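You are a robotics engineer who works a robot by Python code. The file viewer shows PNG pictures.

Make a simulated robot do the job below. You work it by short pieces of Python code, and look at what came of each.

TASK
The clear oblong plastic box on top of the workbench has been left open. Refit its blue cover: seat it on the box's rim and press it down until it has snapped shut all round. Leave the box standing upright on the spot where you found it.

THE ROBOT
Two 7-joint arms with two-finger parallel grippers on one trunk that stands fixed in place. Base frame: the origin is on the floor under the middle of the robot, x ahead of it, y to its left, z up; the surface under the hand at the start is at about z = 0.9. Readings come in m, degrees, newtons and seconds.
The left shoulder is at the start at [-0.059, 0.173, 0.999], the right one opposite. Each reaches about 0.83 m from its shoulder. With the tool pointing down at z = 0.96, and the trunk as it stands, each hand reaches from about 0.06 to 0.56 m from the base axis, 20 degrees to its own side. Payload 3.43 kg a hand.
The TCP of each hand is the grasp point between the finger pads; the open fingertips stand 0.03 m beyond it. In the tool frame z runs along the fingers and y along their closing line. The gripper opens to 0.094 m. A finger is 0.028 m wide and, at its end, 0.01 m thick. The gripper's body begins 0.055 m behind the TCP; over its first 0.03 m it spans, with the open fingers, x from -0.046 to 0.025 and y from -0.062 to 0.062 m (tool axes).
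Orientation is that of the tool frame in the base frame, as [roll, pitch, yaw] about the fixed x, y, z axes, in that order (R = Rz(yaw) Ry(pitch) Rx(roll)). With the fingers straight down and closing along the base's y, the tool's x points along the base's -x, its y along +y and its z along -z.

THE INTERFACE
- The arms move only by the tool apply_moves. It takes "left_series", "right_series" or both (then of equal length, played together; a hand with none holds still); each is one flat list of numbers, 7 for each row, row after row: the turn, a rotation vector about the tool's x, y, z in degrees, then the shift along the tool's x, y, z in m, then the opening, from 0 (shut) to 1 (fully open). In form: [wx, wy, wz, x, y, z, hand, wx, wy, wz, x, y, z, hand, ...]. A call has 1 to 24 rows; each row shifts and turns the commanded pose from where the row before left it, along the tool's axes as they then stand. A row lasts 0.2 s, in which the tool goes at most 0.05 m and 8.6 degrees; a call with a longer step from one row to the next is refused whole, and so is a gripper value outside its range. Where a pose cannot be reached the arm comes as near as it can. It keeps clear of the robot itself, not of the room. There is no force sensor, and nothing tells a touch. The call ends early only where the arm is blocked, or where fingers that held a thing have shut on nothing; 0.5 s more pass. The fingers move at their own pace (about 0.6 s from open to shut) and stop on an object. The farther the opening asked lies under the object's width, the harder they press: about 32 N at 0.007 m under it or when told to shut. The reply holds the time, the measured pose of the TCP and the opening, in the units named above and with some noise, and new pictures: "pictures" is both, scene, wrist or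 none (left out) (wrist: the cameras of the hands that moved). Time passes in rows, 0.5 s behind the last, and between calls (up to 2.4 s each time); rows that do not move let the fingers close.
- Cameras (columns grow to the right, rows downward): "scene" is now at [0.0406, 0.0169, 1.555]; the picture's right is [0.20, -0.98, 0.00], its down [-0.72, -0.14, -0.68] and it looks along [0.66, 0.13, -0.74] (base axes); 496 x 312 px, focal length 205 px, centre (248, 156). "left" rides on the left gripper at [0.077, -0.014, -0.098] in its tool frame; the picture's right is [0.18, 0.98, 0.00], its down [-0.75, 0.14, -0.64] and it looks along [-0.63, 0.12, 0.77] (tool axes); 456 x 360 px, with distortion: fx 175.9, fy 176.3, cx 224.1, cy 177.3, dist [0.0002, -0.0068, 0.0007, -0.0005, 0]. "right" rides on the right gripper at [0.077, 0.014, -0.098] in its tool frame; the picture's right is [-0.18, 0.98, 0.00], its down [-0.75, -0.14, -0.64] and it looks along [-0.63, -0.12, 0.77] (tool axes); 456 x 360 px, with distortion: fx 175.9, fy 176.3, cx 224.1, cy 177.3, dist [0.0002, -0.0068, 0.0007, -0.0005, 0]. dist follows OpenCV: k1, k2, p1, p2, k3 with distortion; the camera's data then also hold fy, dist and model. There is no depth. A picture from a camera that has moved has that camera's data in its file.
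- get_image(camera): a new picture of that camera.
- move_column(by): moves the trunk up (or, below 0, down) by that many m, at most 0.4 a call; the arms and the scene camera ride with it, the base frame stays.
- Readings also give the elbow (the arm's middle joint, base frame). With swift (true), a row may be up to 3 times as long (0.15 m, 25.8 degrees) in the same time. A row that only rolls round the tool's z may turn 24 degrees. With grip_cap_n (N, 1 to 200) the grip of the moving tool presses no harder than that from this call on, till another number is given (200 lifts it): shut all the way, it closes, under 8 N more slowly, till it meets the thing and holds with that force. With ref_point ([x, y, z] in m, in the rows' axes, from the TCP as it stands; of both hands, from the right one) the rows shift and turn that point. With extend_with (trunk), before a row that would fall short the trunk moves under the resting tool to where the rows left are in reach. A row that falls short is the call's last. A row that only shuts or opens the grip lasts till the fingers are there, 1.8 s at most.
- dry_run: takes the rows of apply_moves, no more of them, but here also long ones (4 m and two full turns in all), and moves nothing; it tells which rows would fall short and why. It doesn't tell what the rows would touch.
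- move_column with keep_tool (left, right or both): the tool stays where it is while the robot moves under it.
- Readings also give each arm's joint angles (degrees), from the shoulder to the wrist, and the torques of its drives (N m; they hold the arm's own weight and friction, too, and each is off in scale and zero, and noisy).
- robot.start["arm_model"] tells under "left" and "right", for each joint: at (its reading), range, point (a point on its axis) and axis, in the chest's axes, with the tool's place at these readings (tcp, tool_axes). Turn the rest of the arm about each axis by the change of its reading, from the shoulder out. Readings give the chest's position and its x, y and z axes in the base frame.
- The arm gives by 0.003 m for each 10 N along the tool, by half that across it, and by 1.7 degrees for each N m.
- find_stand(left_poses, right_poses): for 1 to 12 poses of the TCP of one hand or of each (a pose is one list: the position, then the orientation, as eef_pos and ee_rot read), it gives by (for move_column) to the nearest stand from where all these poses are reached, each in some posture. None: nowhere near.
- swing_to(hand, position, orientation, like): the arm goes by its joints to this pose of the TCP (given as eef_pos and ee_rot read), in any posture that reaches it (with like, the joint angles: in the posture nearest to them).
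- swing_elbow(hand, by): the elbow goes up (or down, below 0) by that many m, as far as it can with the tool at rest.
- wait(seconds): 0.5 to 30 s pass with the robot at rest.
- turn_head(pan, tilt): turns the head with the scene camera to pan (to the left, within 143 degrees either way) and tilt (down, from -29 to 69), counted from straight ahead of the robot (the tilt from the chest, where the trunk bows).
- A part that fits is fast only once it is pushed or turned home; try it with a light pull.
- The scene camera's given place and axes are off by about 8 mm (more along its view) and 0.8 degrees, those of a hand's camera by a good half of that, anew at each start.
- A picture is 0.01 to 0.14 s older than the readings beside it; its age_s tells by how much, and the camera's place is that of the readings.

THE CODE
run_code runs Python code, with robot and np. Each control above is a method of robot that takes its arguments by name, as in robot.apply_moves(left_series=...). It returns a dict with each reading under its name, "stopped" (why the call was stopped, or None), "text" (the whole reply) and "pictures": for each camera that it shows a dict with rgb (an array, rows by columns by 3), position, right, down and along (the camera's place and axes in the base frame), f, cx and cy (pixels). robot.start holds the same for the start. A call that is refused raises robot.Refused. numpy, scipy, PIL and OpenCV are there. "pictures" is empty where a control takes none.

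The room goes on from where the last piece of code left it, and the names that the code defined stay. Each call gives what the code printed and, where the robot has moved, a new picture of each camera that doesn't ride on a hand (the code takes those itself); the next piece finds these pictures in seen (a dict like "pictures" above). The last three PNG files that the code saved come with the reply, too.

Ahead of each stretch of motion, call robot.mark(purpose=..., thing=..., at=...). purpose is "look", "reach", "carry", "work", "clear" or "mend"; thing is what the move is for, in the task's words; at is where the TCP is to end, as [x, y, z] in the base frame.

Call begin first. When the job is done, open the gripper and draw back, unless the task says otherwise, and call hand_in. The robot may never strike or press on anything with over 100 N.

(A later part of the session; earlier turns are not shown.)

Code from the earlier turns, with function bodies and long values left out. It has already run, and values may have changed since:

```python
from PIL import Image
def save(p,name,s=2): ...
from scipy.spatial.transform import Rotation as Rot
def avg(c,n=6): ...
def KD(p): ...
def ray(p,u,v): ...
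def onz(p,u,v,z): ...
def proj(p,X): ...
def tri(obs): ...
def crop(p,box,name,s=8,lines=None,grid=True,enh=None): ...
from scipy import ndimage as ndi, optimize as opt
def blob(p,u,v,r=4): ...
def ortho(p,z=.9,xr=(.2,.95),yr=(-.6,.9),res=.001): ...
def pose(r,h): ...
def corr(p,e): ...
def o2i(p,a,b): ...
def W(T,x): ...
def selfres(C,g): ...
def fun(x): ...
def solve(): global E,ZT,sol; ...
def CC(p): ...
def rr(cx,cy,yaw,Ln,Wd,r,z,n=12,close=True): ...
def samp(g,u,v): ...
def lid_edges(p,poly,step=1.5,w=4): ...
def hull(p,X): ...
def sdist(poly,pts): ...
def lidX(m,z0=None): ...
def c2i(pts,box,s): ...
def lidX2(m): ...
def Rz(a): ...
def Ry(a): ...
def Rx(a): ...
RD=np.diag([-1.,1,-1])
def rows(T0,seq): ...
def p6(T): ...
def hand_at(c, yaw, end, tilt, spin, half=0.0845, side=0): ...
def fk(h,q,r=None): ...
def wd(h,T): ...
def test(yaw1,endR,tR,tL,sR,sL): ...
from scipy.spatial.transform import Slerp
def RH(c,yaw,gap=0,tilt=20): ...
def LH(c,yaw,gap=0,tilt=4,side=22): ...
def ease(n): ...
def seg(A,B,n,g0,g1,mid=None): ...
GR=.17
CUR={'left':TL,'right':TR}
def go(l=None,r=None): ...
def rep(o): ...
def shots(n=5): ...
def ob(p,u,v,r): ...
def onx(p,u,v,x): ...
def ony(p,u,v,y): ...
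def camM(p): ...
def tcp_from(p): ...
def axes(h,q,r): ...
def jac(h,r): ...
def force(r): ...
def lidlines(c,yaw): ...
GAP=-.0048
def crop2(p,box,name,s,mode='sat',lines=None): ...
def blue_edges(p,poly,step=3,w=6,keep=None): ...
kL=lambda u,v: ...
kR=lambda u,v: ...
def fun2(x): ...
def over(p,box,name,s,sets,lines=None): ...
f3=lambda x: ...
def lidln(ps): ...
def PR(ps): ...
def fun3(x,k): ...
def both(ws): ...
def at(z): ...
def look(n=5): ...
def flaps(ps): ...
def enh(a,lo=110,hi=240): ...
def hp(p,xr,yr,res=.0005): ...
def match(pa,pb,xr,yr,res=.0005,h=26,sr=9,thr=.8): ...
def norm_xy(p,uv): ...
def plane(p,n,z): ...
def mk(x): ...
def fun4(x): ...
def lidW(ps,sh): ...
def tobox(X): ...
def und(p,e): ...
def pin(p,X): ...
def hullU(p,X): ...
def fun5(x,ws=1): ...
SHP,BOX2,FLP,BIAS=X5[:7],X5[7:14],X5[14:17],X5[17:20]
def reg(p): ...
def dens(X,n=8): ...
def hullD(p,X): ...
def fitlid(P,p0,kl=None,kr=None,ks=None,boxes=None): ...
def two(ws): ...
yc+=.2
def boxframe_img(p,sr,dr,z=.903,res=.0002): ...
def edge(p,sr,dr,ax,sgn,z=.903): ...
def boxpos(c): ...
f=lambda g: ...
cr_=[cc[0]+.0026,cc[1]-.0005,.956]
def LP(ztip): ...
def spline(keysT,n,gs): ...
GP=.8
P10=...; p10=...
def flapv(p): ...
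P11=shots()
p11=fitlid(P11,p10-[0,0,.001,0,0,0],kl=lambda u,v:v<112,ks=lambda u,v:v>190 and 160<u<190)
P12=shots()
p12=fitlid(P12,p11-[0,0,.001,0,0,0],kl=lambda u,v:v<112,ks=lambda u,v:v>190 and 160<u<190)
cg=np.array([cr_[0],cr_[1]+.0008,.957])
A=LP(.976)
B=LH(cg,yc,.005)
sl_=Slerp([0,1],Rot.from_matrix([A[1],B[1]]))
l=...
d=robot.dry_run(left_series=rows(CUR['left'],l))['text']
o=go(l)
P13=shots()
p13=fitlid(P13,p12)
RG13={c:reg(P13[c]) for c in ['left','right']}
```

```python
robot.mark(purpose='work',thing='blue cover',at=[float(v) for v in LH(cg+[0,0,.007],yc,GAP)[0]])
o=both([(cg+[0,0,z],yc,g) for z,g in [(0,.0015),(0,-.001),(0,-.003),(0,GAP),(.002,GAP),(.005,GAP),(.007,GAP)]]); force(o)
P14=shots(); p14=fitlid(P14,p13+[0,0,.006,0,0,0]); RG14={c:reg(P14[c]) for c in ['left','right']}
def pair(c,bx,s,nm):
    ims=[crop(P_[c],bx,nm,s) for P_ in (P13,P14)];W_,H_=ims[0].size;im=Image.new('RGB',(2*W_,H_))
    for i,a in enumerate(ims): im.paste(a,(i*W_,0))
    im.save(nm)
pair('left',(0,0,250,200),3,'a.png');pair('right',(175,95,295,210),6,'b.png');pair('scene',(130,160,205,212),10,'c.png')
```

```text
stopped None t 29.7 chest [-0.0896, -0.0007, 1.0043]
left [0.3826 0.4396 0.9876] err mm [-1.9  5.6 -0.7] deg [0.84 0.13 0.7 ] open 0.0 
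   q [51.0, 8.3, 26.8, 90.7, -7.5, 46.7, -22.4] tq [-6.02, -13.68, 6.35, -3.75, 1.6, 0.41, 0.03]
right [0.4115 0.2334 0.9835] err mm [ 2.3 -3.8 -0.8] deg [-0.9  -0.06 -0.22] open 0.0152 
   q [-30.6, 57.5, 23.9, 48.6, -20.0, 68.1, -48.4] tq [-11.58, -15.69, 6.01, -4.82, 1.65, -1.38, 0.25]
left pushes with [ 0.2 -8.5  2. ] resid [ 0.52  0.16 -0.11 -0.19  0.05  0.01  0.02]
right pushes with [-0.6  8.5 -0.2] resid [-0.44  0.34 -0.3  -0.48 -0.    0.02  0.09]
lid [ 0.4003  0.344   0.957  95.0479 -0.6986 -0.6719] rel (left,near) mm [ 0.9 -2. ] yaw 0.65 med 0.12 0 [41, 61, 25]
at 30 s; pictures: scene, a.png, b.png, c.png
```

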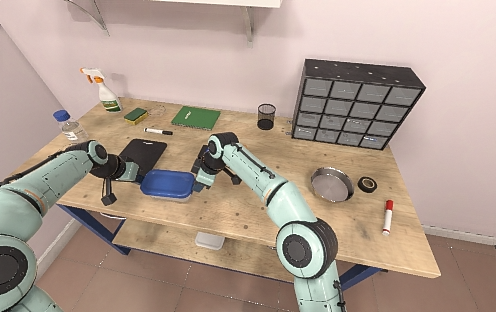

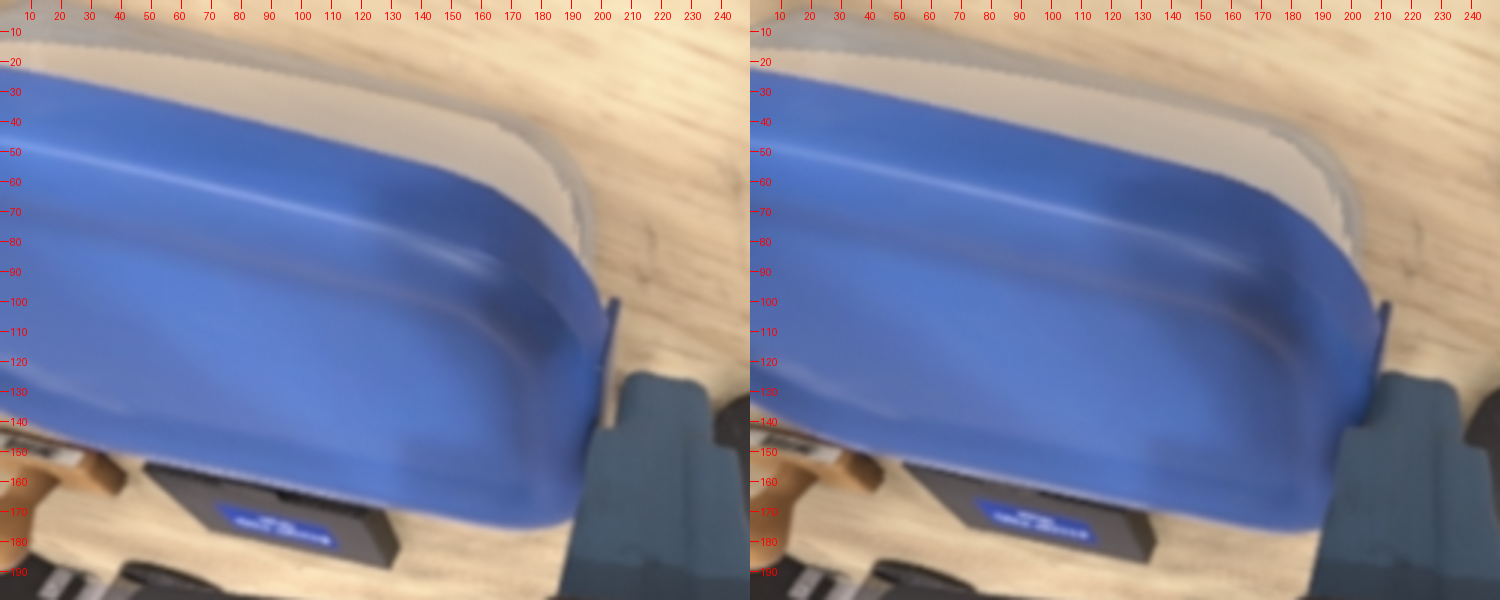

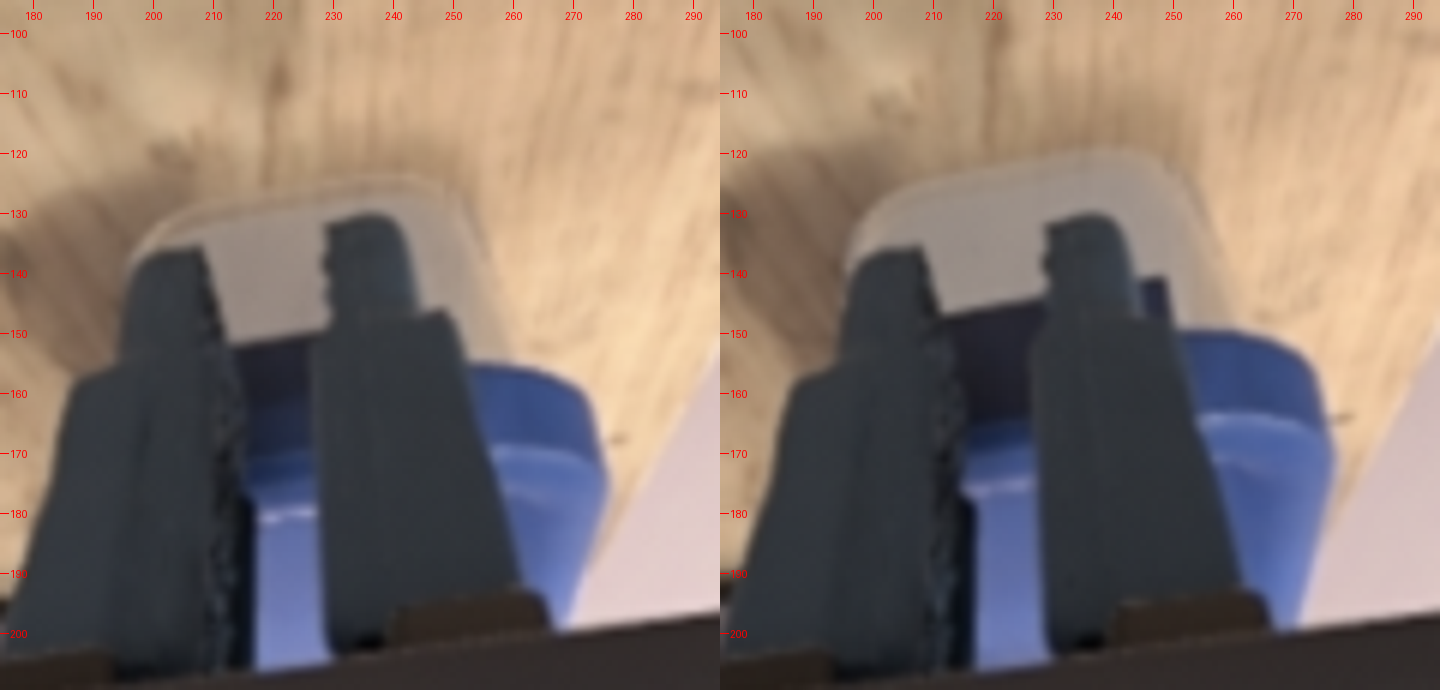

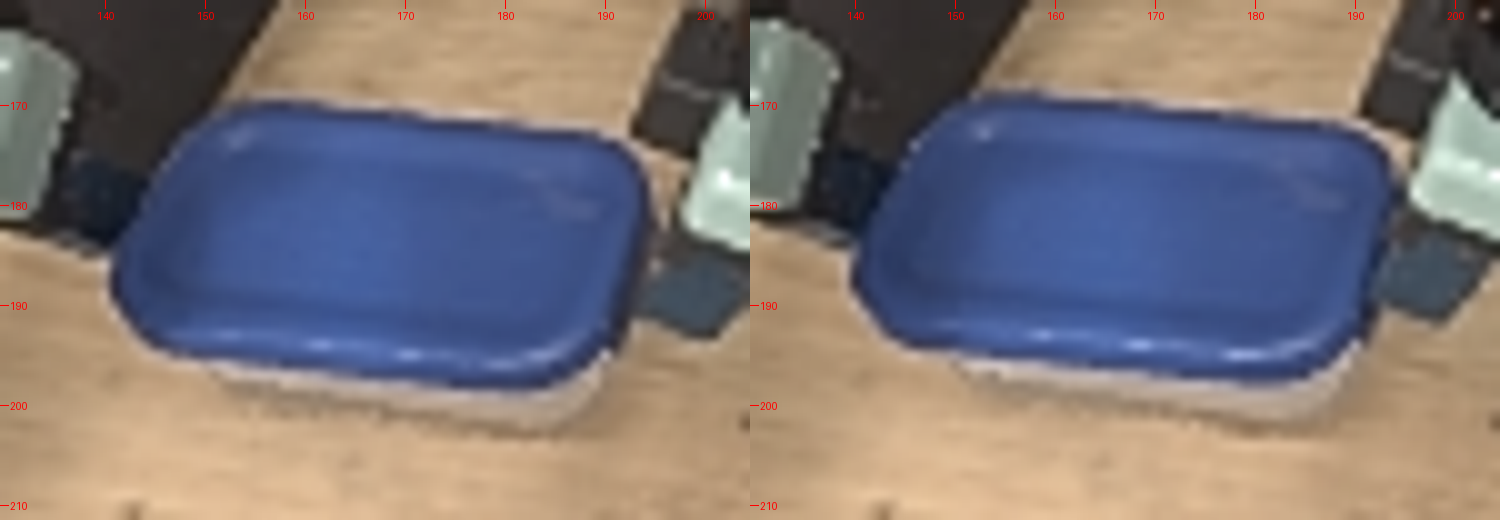

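```python
def moved(p,a,b): # camera as seen from the cover, put back at pose a
    M=PR(a)@PR(b).T;q=dict(p);q['position']=a[:3]+M@(p['position']-b[:3])
    for k in ['right','down','along']: q[k]=M@p[k]
    return q
def bp(c):
    return dict(left=edge(c['left'],(.064,.080),(.012,.018),0,1),nearL=edge(c['left'],(.03,.045),(.024,.042),1,-1),nearM=edge(c['left'],(-.02,-.005),(.024,.040),1,-1),right=edge(c['right'],(-.080,-.064),(-.008,.004),0,-1))
print('before',bp(RG13)); print('pulled, bench frame',bp(RG14)); mv={c:moved(RG14[c],p13,p14) for c in RG14}; print('pulled, cover frame',bp(mv))
f=lambda g:np.clip((g-.6)/.35*255,0,255).astype(np.uint8)
Image.fromarray(np.concatenate([f(boxframe_img(c['left'],(-.08,.1),(0,.05))[0]) for c in (RG13,RG14,mv)],0)).save('a.png')
Image.fromarray(np.concatenate([f(boxframe_img(c['right'],(-.09,-.03),(-.06,.06))[0]) for c in (RG13,RG14,mv)],1)).save('b.png')
```

```text
before {'left': 71.8, 'nearL': 32.1, 'nearM': 39.9, 'right': -64.0}
pulled, bench frame {'left': 70.7, 'nearL': 29.9, 'nearM': 38.6, 'right': -65.1}
pulled, cover frame {'left': 71.4, 'nearL': 31.7, 'nearM': 39.9, 'right': -70.4}
at 30 s; pictures: a.png, b.png
```

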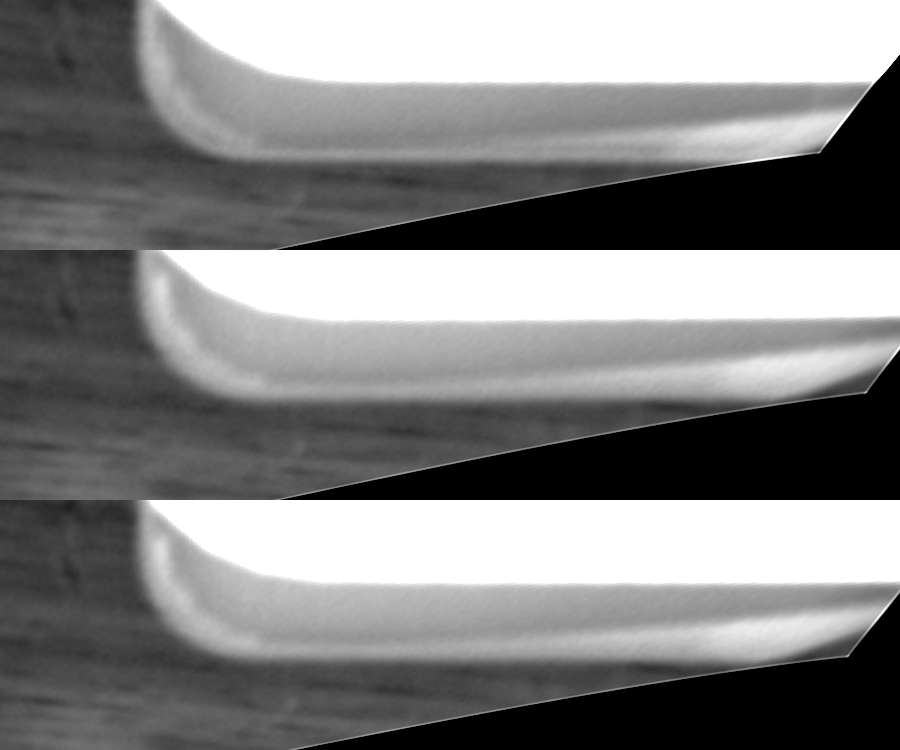

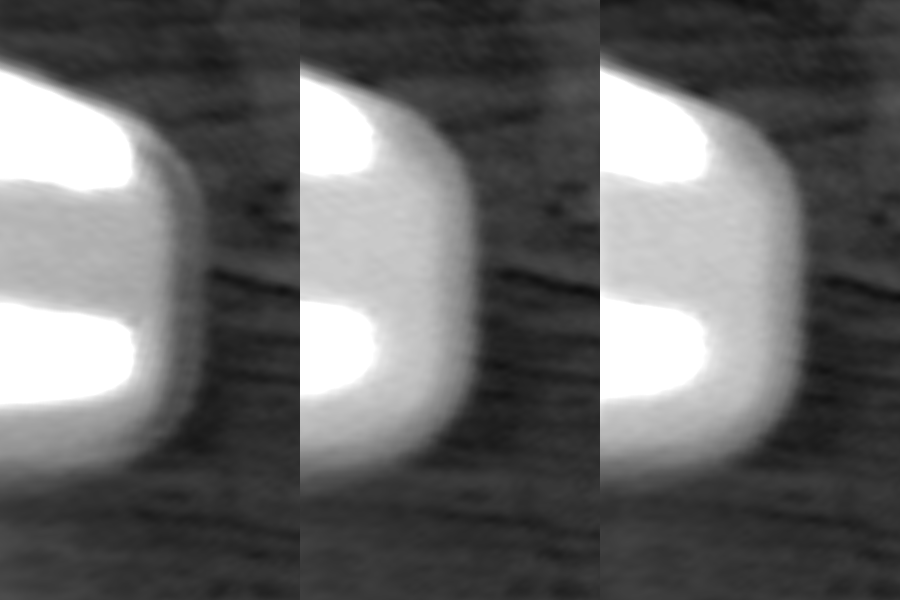

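```python
cf=cg+[-.002,-.0008,0]; yf=yc-.6
robot.mark(purpose='carry',thing='clear plastic box',at=[float(v) for v in LH(cf,yf,GAP)[0]])
ws=[(.5,.006,.0063),(1,.0035,.0045),(1,.001,.003),(1,-.0003,.0022)]
o=go([LH(cg+(cf-cg)*t+[0,0,zl],yc+(yf-yc)*t,GAP)+(0,) for t,zl,zr in ws],[RH(cg+(cf-cg)*t+[0,0,zr],yc+(yf-yc)*t,GAP,28)+(GR,) for t,zl,zr in ws]); force(o)
gs=[-.002,.001,.006]
l=[LH(cf,yf,g)+(0,) for g in gs]; r=[RH(cf+[0,0,.0022],yf,g,28)+(GR,) for g in gs]
EL=(np.array([.29,.50,1.12]),Ry(-10)@RD); ER=(np.array([.33,.04,1.12]),Rz(45)@Ry(-12)@RD)
mL=LH(cf+[0,0,.04],yf,.025); mR=RH(cf+[0,0,.035],yf,.03,28)
l+=spline([(0,l[-1][:2]),(3,mL),(12,EL),(13,EL)],12,[0,0,1,1]); r+=spline([(0,r[-1][:2]),(3,mR),(12,ER),(13,ER)],12,[GR,.35,1,1])
d=robot.dry_run(left_series=rows(CUR['left'],l),right_series=rows(CUR['right'],r))['text'];print(d)
if d.startswith('every row'):
    robot.mark(purpose='clear',thing='blue cover',at=[float(v) for v in EL[0]])
    o=go(l,r)
    P15=shots(); save(P15['scene'],'a.png',3); save(P15['right'],'b.png',3)
    pf=np.r_[BOX2[:2],.952,np.degrees(BOX2[2]),0,0]; c_=reg(P15['scene'])
    crop(c_,(120,150,215,215),'c.png',12,lines=[(x_,(255,0,0)) for x_ in lidW(pf,SHP).reshape(5,-1,3)[[0,2]]])
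    Cs=[reg(P15[c]) for c in ['scene','left','right']]
    e=blue_edges(c_,hullD(c_,lidW(pf,SHP)),2,2.5)
    s=opt.least_squares(lambda x:sdist(hullU(c_,lidW(pf+[x[0],x[1],0,x[2],0,0],SHP)),e)-BIAS[0],np.zeros(3),x_scale='jac',loss='cauchy',f_scale=.5); print('offset from the first spot',s.x)
```

```text
stopped None t 30.7 chest [-0.0896, -0.0007, 1.0043]
left [0.3807 0.4373 0.981 ] err mm [-2.8  4.   0. ] deg [0.66 0.01 0.53] open 0.0 
   q [51.4, 8.5, 26.7, 91.6, -6.8, 45.7, -23.8] tq [-7.26, -12.12, 6.69, -3.11, 1.57, 0.56, 0.09]
right [0.406  0.2314 0.978 ] err mm [-0.1 -4.9 -1.5] deg [-0.7   0.05 -0.18] open 0.0152 
   q [-29.9, 56.1, 23.9, 52.2, -19.8, 65.7, -47.5] tq [-11.53, -15.22, 6.43, -4.79, 1.72, -1.59, 0.21]
left pushes with [ 1.1 -9.2 -0.5] resid [-0.53  0.44  0.11 -0.46 -0.04  0.03  0.08]
right pushes with [-0.4  9.7 -0.6] resid [-0.13  0.29 -0.29 -0.4   0.01  0.01  0.05]
every row is in reach
stopped None t 34.3 chest [-0.0897, -0.0007, 1.0042]
left [0.2882 0.5005 1.1195] err mm [-1.8  0.5 -0.5] deg [-0.  -0.   0.2] open 0.0935 
   q [55.4, 2.9, 22.2, 67.5, -6.8, 83.4, -37.3] tq [-2.41, -12.91, 2.1, -5.07, 0.12, -0.18, 0.04]
right [0.329  0.0396 1.1212] err mm [-1.  -0.4  1.2] deg [-0.28  0.14 -0.02] open 0.094 
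   q [-35.0, 17.8, 12.3, 81.6, -24.1, 78.6, 2.6] tq [-4.67, -9.66, 2.72, -5.8, 0.05, -0.11, 0.15]
offset from the first spot [-0.00000588 -0.00161616 -0.49832646]
at 34 s; pictures: scene, a.png, b.png, c.png
```

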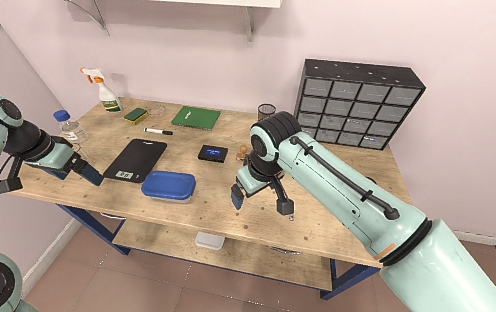

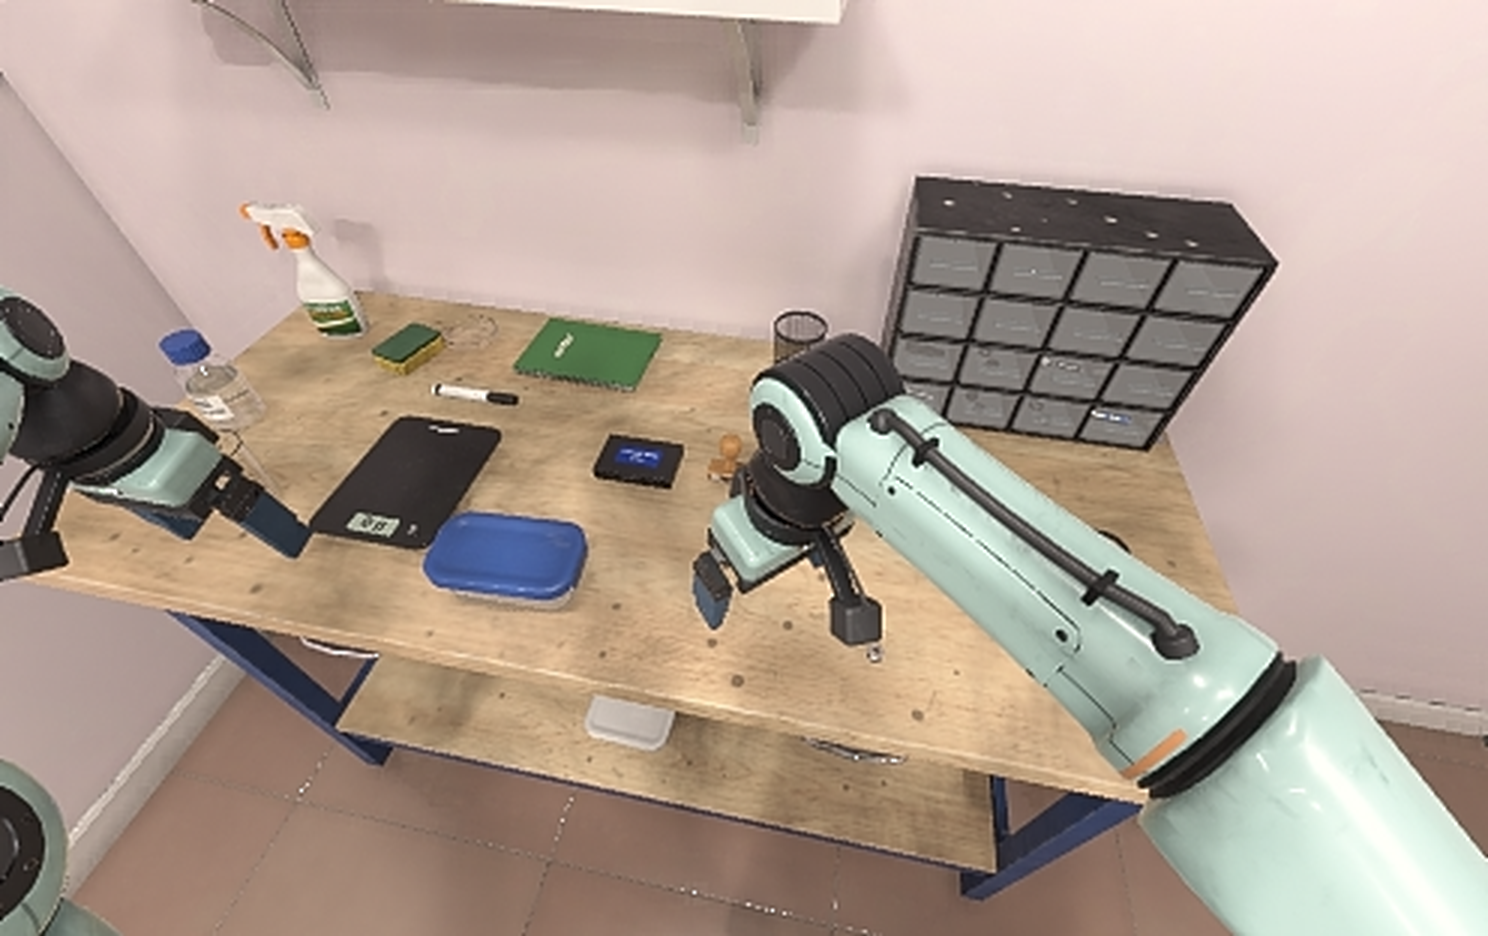

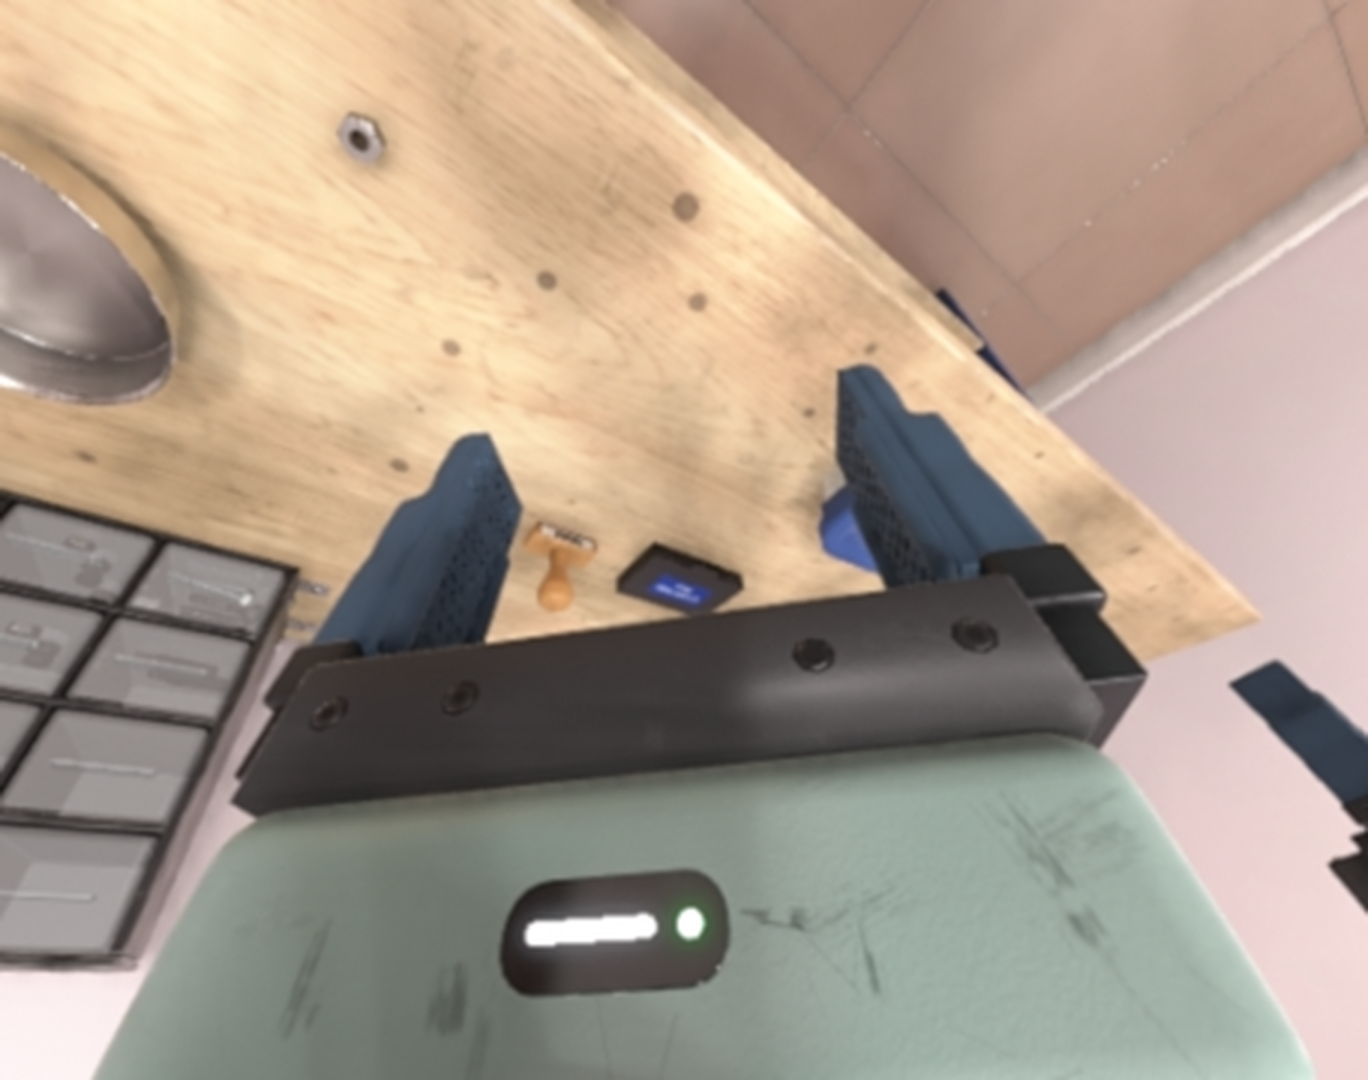

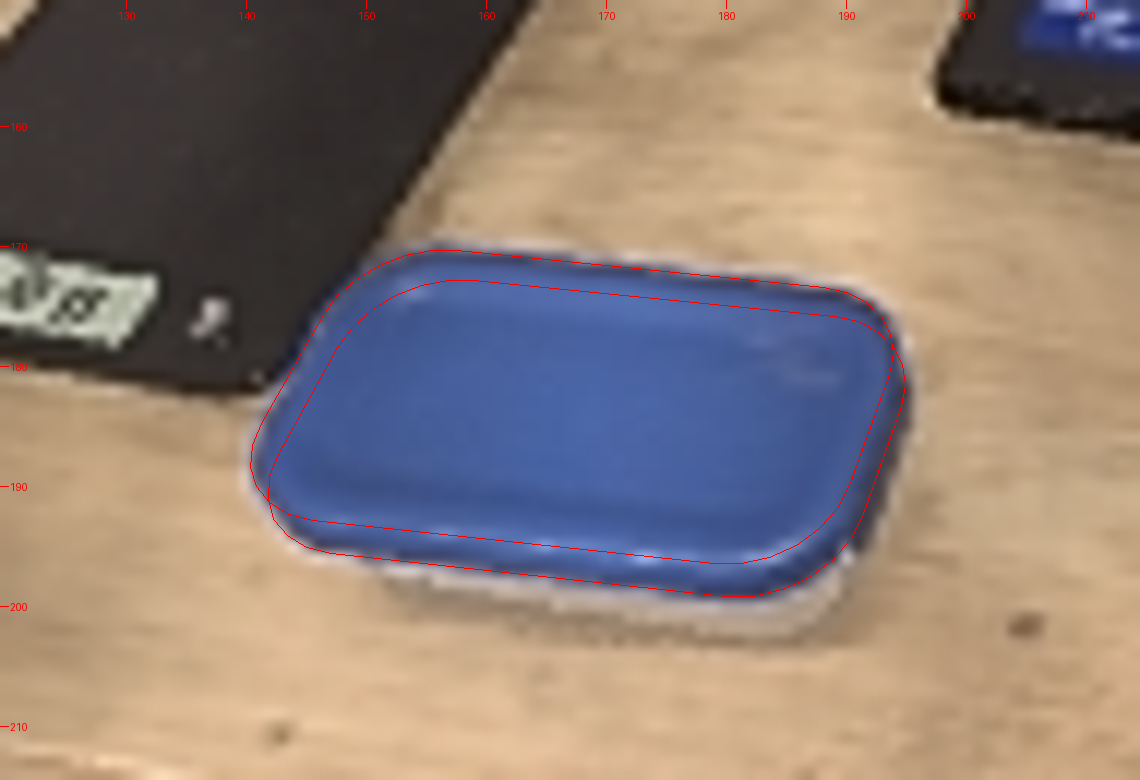

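Request:
hand_in()

```text
Handed in.
```

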